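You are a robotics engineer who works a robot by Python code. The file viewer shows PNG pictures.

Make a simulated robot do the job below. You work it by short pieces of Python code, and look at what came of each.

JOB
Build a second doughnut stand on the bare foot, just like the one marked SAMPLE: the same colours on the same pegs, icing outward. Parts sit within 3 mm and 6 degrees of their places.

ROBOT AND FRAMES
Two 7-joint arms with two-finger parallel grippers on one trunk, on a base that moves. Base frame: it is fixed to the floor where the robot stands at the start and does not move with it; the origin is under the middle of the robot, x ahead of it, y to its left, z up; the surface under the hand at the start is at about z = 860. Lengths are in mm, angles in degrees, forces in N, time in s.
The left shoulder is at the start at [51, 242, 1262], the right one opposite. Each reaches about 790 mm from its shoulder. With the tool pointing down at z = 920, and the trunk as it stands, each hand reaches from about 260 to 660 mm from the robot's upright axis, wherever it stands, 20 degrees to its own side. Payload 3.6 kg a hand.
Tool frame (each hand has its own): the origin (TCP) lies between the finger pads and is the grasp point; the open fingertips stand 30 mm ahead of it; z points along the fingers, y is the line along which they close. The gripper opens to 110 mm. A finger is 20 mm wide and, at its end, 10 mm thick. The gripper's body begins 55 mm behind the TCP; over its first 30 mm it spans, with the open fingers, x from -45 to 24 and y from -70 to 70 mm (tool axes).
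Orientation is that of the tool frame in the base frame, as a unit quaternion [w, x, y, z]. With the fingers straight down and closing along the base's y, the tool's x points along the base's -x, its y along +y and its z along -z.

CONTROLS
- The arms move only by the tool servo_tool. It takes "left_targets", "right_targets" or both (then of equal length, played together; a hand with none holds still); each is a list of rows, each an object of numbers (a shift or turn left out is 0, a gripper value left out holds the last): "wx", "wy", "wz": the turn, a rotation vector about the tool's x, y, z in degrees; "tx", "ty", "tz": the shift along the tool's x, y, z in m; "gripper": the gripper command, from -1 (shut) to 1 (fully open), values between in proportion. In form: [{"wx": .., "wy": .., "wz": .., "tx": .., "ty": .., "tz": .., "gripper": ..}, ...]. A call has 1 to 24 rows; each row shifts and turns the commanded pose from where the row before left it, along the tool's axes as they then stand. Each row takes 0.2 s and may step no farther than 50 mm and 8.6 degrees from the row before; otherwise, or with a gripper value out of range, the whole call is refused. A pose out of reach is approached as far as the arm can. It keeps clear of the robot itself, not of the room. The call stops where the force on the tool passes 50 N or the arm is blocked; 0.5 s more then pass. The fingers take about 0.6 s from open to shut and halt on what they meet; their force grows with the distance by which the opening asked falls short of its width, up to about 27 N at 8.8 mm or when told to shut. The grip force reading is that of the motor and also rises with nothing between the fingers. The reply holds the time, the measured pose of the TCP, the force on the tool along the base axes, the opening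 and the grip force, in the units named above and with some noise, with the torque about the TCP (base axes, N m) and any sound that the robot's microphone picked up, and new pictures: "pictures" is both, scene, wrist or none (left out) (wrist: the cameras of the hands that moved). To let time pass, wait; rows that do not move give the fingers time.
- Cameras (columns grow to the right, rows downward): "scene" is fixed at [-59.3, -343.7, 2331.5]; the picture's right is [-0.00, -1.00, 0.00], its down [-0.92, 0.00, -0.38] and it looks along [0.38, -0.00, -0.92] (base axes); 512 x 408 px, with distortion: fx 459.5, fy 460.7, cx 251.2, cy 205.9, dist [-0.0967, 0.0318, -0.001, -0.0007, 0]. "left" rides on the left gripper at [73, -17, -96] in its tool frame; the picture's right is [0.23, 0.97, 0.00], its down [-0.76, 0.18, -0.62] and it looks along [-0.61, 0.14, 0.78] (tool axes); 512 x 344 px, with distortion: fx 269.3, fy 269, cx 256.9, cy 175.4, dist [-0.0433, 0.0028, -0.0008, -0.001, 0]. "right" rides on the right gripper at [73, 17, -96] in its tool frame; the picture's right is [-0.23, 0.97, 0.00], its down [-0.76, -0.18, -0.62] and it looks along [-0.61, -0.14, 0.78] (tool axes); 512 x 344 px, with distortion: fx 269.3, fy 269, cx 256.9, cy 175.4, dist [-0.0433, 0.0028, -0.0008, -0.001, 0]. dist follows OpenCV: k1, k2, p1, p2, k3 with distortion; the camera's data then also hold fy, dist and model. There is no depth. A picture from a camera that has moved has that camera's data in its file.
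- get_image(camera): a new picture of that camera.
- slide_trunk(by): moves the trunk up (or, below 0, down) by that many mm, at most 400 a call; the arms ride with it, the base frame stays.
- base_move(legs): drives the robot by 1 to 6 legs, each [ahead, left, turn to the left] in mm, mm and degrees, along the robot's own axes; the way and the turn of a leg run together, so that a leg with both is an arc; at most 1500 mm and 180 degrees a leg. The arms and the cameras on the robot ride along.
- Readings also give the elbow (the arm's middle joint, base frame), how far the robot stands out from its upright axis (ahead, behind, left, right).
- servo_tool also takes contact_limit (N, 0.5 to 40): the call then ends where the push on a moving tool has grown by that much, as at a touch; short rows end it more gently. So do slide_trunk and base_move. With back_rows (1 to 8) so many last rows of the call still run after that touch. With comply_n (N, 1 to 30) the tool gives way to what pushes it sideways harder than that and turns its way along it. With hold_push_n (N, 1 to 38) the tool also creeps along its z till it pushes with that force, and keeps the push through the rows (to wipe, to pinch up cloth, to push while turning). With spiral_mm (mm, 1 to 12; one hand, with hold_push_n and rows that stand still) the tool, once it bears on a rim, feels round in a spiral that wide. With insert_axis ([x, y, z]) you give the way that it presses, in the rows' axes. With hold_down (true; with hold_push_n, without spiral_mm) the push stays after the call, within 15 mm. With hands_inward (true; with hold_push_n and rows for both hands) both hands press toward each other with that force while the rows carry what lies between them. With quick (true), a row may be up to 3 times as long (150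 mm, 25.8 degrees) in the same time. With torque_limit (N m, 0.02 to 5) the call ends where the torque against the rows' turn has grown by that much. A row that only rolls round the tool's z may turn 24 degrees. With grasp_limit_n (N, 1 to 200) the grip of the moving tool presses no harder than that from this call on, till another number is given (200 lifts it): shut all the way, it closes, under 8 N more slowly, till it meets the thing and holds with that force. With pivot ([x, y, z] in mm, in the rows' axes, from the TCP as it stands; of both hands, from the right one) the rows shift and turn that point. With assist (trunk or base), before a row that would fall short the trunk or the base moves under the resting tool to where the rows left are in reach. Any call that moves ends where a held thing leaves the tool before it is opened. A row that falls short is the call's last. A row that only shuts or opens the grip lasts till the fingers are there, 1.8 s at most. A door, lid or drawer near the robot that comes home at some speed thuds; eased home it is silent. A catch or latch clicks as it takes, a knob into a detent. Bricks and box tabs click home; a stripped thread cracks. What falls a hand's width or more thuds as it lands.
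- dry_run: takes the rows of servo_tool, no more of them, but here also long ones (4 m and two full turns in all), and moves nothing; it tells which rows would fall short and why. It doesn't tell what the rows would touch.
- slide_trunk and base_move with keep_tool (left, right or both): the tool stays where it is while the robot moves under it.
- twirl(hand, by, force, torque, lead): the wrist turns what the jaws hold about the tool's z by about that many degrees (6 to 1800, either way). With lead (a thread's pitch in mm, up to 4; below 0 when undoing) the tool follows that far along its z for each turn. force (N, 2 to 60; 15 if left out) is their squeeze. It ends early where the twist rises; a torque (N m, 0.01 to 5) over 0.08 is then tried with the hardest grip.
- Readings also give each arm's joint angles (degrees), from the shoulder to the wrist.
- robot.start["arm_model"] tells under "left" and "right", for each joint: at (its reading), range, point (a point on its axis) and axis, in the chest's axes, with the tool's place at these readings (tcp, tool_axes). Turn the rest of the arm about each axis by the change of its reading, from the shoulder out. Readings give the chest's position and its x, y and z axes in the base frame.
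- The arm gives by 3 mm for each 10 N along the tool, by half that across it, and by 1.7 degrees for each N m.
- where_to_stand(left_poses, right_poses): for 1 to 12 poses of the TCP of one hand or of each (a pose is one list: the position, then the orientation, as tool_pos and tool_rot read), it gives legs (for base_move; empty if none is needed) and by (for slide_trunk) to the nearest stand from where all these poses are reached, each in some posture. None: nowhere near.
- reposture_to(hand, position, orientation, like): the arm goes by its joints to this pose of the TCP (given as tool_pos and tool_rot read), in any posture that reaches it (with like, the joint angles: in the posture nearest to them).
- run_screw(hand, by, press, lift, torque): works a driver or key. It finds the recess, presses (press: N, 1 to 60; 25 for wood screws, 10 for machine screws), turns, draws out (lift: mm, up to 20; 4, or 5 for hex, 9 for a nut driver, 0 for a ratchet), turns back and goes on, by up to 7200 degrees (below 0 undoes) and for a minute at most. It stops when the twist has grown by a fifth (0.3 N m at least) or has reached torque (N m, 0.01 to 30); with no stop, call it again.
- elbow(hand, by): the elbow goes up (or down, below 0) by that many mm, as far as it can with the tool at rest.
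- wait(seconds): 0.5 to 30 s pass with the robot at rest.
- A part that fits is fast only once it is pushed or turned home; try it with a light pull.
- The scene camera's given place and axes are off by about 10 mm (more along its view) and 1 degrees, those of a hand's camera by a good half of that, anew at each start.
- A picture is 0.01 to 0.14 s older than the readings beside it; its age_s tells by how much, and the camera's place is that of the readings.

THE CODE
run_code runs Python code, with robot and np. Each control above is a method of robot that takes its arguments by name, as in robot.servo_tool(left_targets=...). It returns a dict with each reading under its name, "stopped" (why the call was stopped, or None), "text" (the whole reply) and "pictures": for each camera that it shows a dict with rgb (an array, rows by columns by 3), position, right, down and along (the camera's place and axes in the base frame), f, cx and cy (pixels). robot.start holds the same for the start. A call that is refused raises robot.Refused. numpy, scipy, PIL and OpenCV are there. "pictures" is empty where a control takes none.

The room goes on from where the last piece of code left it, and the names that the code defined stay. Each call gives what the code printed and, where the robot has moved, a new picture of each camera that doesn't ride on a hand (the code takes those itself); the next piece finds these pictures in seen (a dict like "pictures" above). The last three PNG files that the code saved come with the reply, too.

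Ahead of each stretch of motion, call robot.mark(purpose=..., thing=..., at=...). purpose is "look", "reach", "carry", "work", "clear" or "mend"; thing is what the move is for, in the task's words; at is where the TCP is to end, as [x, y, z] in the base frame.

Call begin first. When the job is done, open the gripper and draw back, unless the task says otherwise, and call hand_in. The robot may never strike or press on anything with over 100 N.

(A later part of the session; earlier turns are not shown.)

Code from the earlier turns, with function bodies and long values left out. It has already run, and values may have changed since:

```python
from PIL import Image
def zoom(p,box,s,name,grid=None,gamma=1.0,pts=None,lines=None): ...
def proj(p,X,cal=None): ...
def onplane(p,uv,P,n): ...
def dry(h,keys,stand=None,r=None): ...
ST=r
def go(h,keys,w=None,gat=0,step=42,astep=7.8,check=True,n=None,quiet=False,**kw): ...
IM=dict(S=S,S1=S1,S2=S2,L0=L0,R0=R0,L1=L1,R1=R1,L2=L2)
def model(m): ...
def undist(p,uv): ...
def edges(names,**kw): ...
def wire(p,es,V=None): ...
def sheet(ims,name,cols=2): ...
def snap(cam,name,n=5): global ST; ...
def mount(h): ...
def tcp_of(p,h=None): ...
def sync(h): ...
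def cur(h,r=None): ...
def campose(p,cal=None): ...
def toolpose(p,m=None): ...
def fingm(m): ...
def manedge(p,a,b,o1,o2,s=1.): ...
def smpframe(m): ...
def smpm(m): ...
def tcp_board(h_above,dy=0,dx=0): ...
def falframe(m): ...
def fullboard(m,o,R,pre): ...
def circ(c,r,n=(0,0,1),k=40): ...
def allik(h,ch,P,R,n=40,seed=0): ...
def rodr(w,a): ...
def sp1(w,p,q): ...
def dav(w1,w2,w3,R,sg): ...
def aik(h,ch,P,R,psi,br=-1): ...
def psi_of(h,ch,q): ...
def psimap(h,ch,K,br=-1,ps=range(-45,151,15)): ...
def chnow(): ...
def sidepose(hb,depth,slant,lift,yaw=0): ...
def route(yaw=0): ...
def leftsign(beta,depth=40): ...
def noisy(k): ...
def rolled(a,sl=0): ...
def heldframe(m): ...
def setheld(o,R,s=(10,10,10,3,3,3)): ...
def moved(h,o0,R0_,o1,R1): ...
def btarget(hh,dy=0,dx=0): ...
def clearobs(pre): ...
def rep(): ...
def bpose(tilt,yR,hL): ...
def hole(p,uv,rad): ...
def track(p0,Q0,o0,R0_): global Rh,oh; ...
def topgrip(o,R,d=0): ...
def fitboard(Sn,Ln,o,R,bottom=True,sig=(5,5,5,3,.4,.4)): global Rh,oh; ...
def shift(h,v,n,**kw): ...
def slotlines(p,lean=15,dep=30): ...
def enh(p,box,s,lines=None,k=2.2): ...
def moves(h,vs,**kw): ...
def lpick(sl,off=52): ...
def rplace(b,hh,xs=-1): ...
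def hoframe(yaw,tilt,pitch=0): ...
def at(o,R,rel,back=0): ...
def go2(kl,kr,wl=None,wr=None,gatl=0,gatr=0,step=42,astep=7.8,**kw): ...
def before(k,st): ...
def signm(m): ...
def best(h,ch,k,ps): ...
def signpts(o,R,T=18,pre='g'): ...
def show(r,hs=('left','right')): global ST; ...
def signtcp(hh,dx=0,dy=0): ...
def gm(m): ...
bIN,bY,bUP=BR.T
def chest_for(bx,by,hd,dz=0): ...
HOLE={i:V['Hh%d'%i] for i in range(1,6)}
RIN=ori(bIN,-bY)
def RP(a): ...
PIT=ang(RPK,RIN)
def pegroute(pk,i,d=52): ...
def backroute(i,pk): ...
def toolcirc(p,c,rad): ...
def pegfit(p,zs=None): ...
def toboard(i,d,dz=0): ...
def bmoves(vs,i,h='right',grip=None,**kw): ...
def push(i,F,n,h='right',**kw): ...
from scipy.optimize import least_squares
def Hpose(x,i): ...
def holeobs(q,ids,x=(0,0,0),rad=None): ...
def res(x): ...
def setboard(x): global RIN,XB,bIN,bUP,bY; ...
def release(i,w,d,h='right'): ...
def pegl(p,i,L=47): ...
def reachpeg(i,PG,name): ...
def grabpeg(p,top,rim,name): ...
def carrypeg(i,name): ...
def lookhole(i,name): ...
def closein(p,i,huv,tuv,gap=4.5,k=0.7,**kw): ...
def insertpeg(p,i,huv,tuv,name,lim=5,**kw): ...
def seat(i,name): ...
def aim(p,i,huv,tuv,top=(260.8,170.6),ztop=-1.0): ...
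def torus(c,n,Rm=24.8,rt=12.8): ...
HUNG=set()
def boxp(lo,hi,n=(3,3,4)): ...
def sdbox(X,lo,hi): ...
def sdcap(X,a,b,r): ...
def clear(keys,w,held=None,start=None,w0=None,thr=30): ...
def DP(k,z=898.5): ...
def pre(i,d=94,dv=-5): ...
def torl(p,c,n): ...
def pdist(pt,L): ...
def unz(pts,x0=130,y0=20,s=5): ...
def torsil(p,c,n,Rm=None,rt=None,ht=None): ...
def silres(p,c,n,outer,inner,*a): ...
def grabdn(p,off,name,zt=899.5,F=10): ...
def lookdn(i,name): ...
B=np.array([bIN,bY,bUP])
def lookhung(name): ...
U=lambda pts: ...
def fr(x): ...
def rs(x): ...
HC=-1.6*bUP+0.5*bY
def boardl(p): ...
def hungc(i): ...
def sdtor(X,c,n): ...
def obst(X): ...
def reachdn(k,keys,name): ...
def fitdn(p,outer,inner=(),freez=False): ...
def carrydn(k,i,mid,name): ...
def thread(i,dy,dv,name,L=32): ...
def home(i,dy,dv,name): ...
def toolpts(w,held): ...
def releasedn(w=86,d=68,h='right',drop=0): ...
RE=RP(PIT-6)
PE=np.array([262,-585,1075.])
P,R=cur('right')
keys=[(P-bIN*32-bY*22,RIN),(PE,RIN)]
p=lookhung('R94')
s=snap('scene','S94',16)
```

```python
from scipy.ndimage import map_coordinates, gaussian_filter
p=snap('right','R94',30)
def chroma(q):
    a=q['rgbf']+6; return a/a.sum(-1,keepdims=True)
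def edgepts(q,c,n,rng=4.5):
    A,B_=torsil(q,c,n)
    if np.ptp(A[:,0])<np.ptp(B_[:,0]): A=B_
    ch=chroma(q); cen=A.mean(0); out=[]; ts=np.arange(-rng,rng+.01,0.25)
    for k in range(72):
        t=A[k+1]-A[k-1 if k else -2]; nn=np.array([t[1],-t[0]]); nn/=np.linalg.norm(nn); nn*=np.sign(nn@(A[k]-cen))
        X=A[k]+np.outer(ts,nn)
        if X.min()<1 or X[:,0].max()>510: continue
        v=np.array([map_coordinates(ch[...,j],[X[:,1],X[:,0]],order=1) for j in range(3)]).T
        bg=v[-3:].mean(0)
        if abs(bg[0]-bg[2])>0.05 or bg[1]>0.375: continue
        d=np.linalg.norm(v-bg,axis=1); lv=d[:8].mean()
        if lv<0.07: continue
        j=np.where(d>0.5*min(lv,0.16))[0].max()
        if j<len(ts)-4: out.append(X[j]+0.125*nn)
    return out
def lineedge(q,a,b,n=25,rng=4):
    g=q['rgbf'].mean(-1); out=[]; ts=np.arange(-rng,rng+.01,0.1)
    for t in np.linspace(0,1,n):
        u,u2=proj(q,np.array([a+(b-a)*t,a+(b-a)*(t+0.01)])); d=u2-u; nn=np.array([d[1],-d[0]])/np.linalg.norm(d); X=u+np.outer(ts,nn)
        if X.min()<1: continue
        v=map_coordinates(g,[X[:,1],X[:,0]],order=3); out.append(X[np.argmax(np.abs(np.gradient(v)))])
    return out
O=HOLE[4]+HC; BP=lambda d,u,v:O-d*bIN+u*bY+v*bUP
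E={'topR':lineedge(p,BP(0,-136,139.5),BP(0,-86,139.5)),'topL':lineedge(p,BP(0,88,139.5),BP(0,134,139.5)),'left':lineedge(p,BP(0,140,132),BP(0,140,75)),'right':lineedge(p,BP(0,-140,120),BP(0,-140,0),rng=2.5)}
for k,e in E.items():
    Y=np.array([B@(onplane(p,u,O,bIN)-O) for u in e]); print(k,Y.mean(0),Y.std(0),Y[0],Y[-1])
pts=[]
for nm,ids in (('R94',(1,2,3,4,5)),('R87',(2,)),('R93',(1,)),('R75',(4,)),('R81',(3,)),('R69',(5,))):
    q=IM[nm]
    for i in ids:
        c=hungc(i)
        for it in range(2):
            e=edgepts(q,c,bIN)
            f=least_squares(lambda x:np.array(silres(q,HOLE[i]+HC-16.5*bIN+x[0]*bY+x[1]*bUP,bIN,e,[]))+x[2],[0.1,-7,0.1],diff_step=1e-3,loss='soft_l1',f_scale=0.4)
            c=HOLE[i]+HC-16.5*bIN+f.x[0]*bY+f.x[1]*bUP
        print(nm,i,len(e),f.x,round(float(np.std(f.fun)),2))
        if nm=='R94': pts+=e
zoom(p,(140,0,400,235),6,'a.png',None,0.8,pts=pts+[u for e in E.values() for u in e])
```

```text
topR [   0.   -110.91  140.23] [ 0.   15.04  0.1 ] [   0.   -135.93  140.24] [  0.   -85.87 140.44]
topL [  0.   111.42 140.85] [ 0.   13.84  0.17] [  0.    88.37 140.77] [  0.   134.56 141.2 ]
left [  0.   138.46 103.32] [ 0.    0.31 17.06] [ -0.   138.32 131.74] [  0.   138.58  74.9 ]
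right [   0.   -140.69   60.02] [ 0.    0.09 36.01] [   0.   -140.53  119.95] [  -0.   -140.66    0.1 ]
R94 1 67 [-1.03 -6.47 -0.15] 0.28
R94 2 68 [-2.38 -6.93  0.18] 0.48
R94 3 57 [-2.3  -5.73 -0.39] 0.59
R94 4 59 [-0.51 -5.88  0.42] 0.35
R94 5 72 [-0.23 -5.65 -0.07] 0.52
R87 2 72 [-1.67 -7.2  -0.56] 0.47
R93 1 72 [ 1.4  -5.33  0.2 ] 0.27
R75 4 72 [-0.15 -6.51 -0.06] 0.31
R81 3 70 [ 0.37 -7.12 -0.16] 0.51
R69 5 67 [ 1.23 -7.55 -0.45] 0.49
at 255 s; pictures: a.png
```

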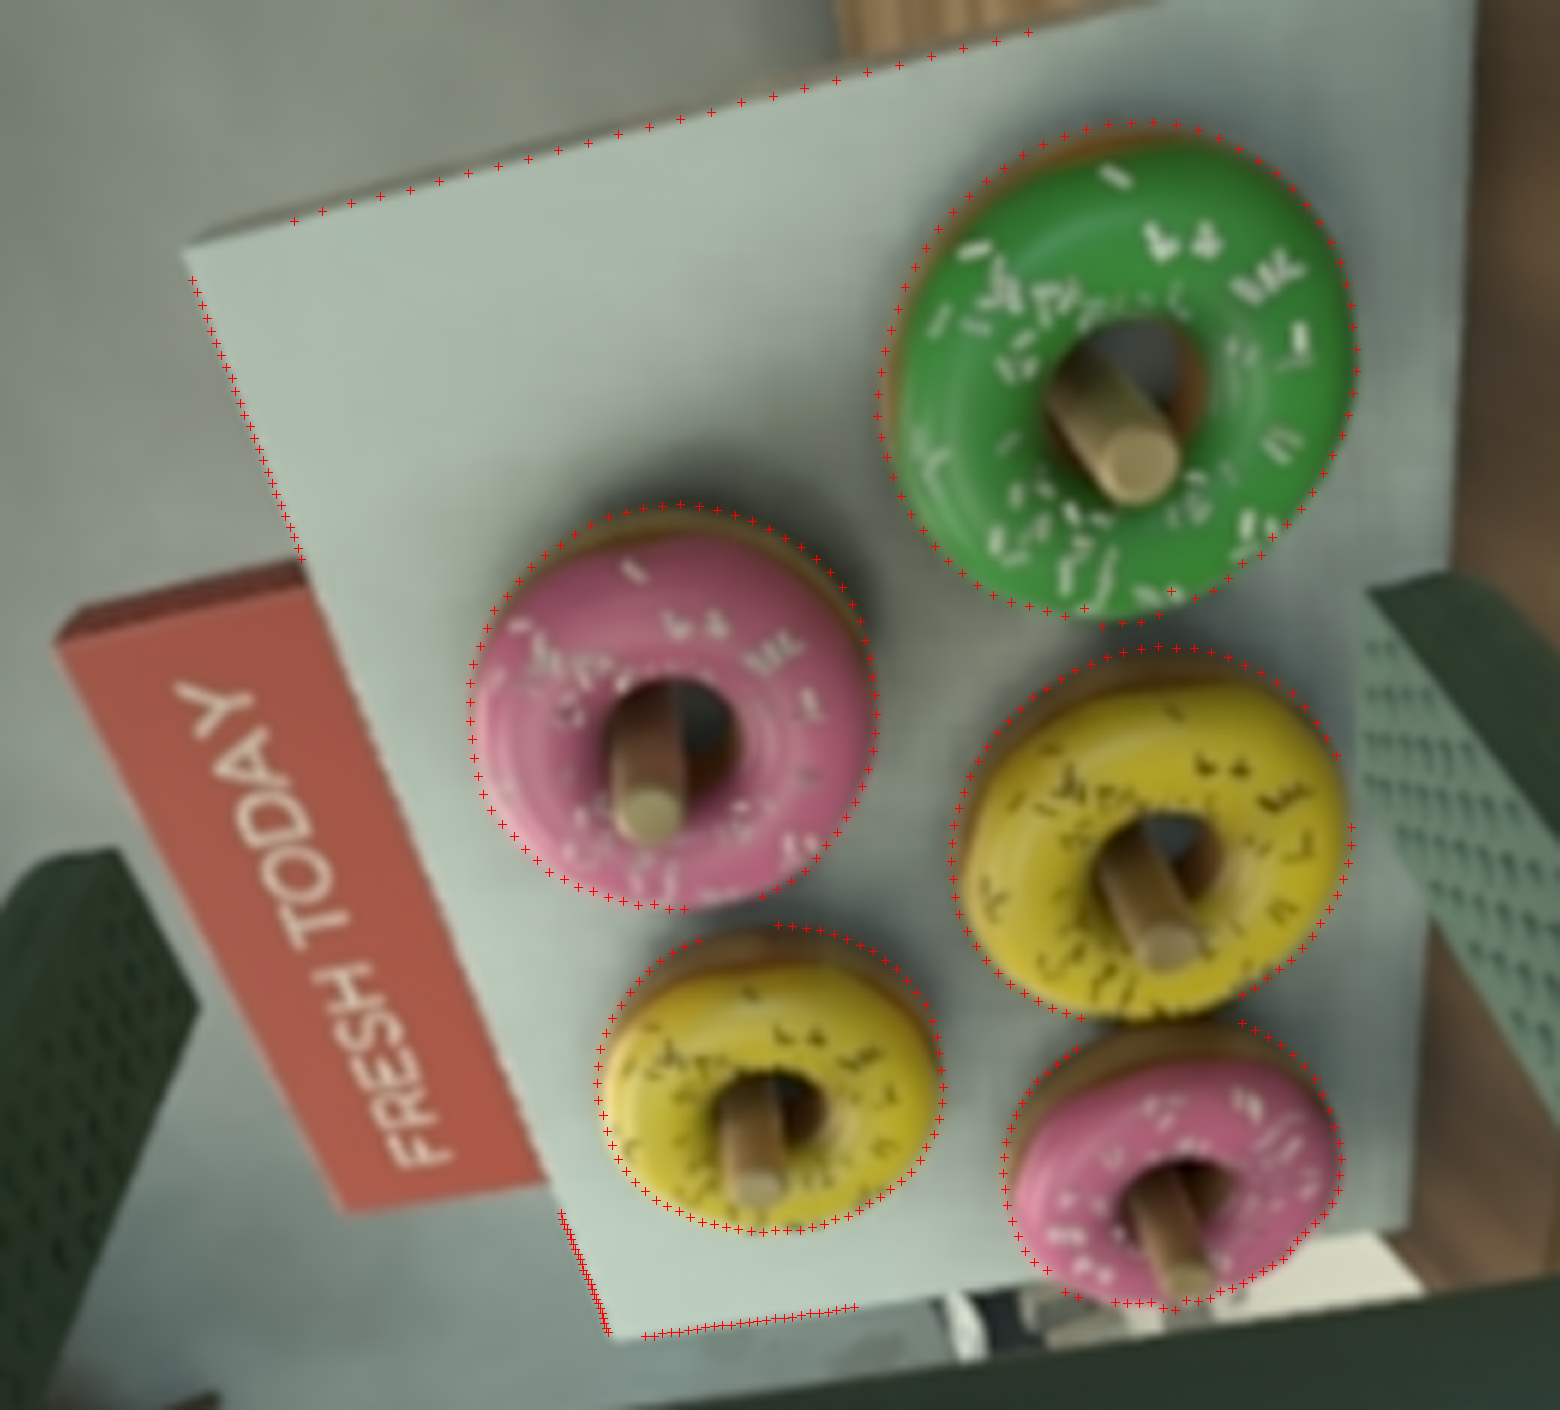

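```python
for uv in unz([(308,586),(54,647),(343,1215),(549,1182)],140,0,6): print(B@(onplane(p,uv,O,bIN)-O))
a0=robot.start['pictures']['scene']['rgb'].astype(float)
sheet([zoom(a0,(0,0,512,300),3,None),zoom(s,(0,0,512,300),3,None)],'a.png',1)
print(ST['text'])
```

```text
[  0.   -80.76 141.19]
[  0.   -80.32 194.  ]
[  0.    77.33 195.  ]
[  0.    77.24 140.77]
time_s: 254.8
left_tool_pos: [366.5, 310.5, 1144.7]
left_tool_rot: [-0.175, -0.668, 0.672, -0.268]
left_wrist_force: [0.1, 0.4, 0.1]
left_ft_torque: [0.02, -0.03, 0.0]
left_gripper_width: 75.4
left_finger_force: 0.0
left_joint angles: [107.8, 64.7, -83.0, 128.8, 134.9, -75.3, 172.9]
left_elbow: [190.7, 664.7, 1242.8]
right_tool_pos: [262.6, -585.9, 1073.0]
right_tool_rot: [-0.428, 0.567, -0.562, 0.424]
right_wrist_force: [-0.6, 0.2, -0.3]
right_ft_torque: [-0.01, 0.02, -0.04]
right_gripper_width: 109.4
right_finger_force: 0.2
right_joint angles: [134.4, 132.5, -102.6, 79.2, 144.7, -67.4, -137.8]
right_elbow: [-77.2, -349.4, 1087.4]
right joints allow a turn about the tool's z of: [320.0, -50.0]
trunk travel left (down, up): [-322.0, 441.0]
robot x, y, heading: [-13.6, 145.9, 2.0]
stands out: [438.0, 298.0, 576.0, 837.0]
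chest position: [32.7, 146.3, 1210.1]
chest axes: [[0.9912, 0.0319, -0.1282], [-0.0322, 0.9995, 0.0], [0.1282, 0.0041, 0.9917]]
stops so far: 1, the hardest at 61 N
at 255 s; pictures: a.png
```

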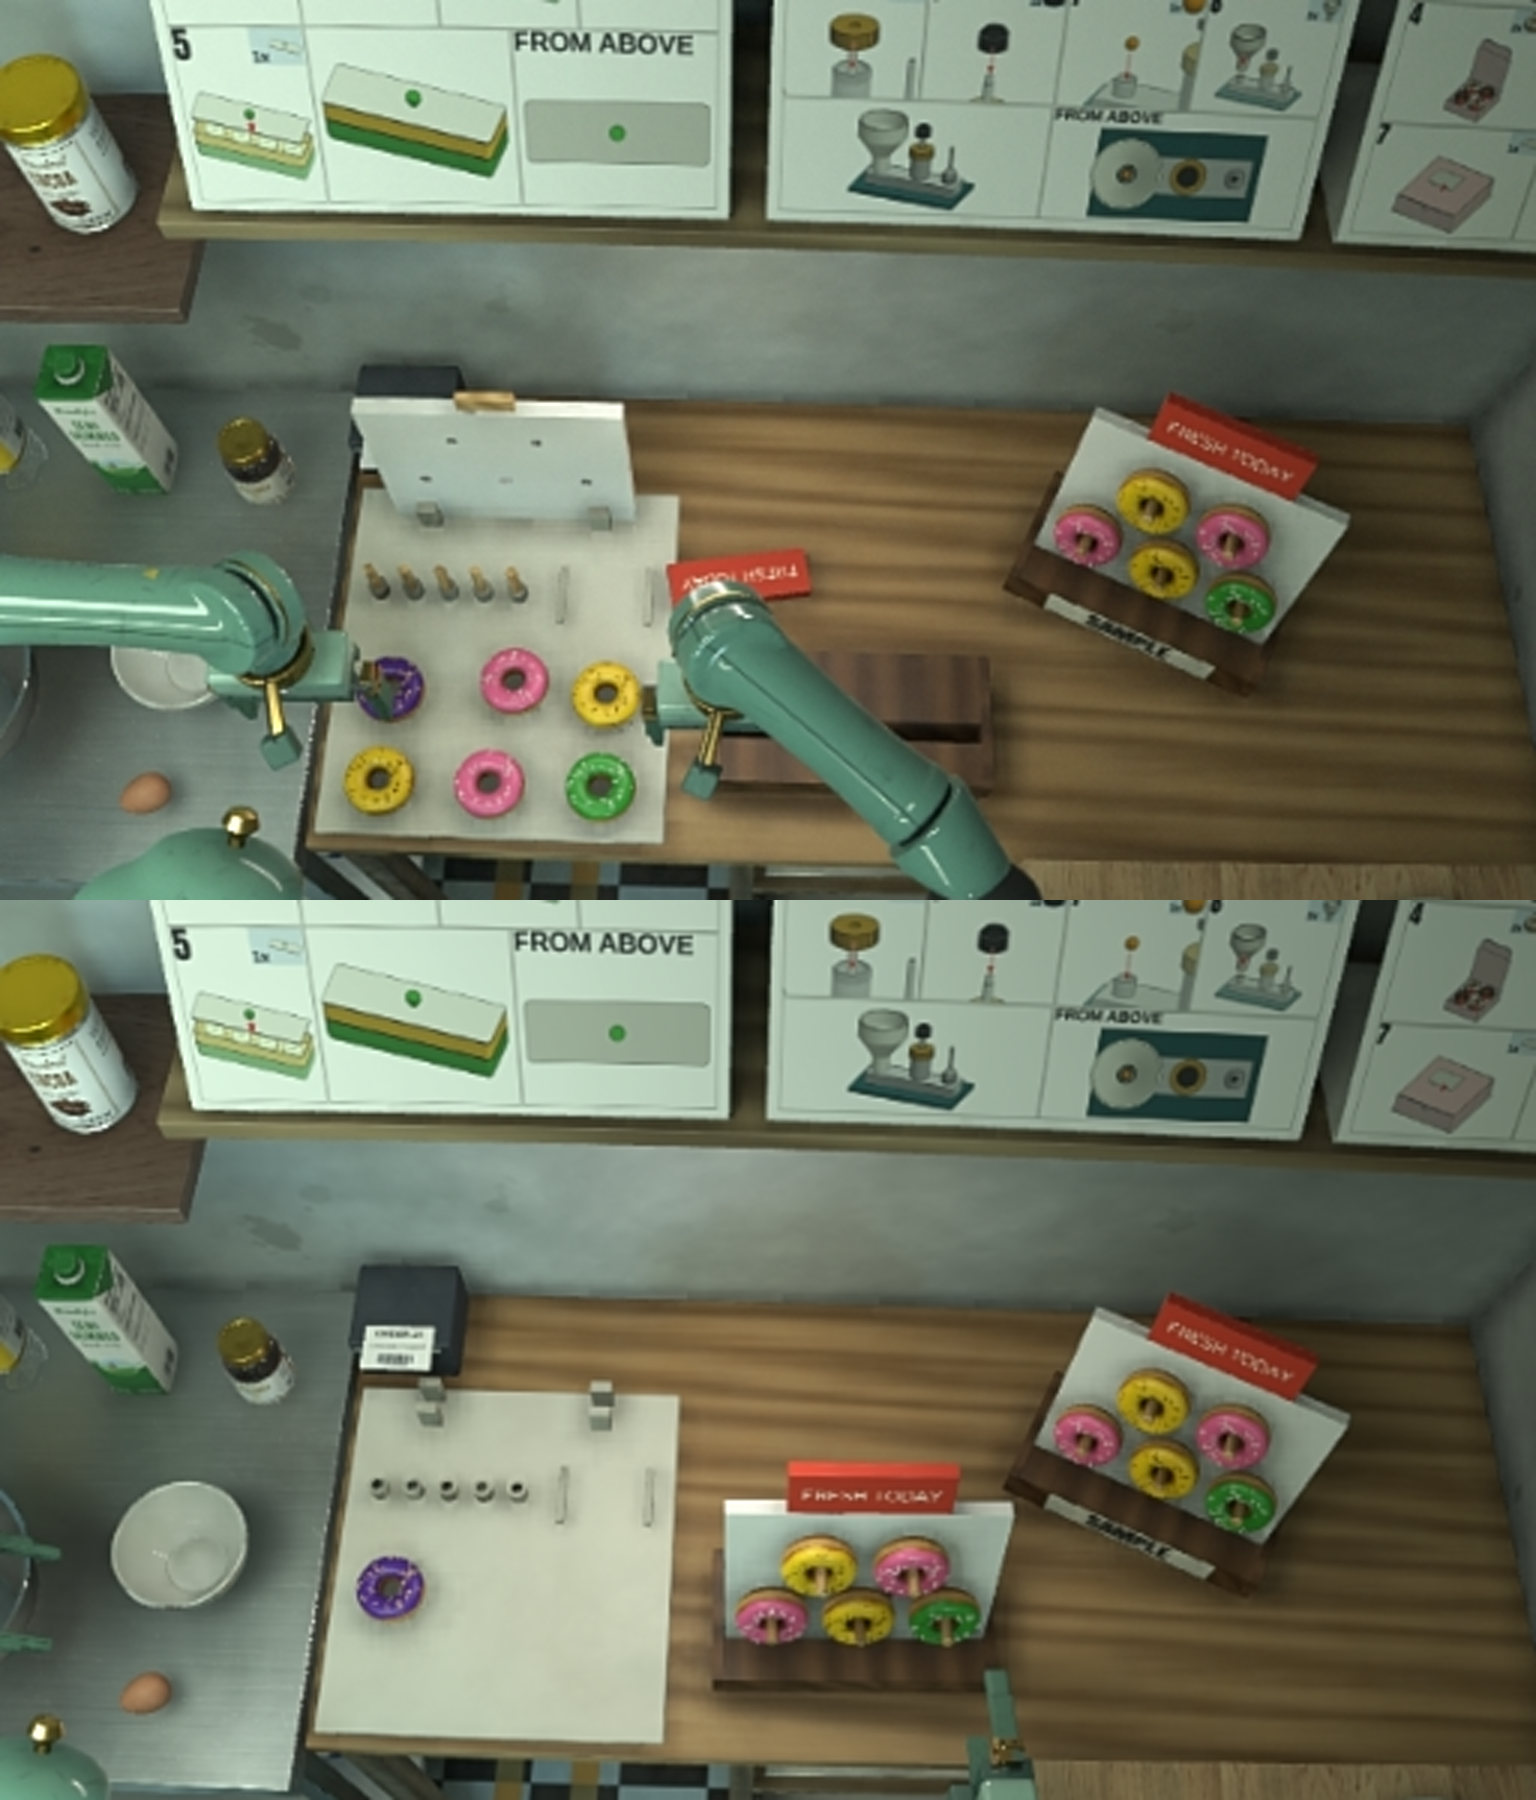

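Request:
hand_in()

```text
Handed in.
```

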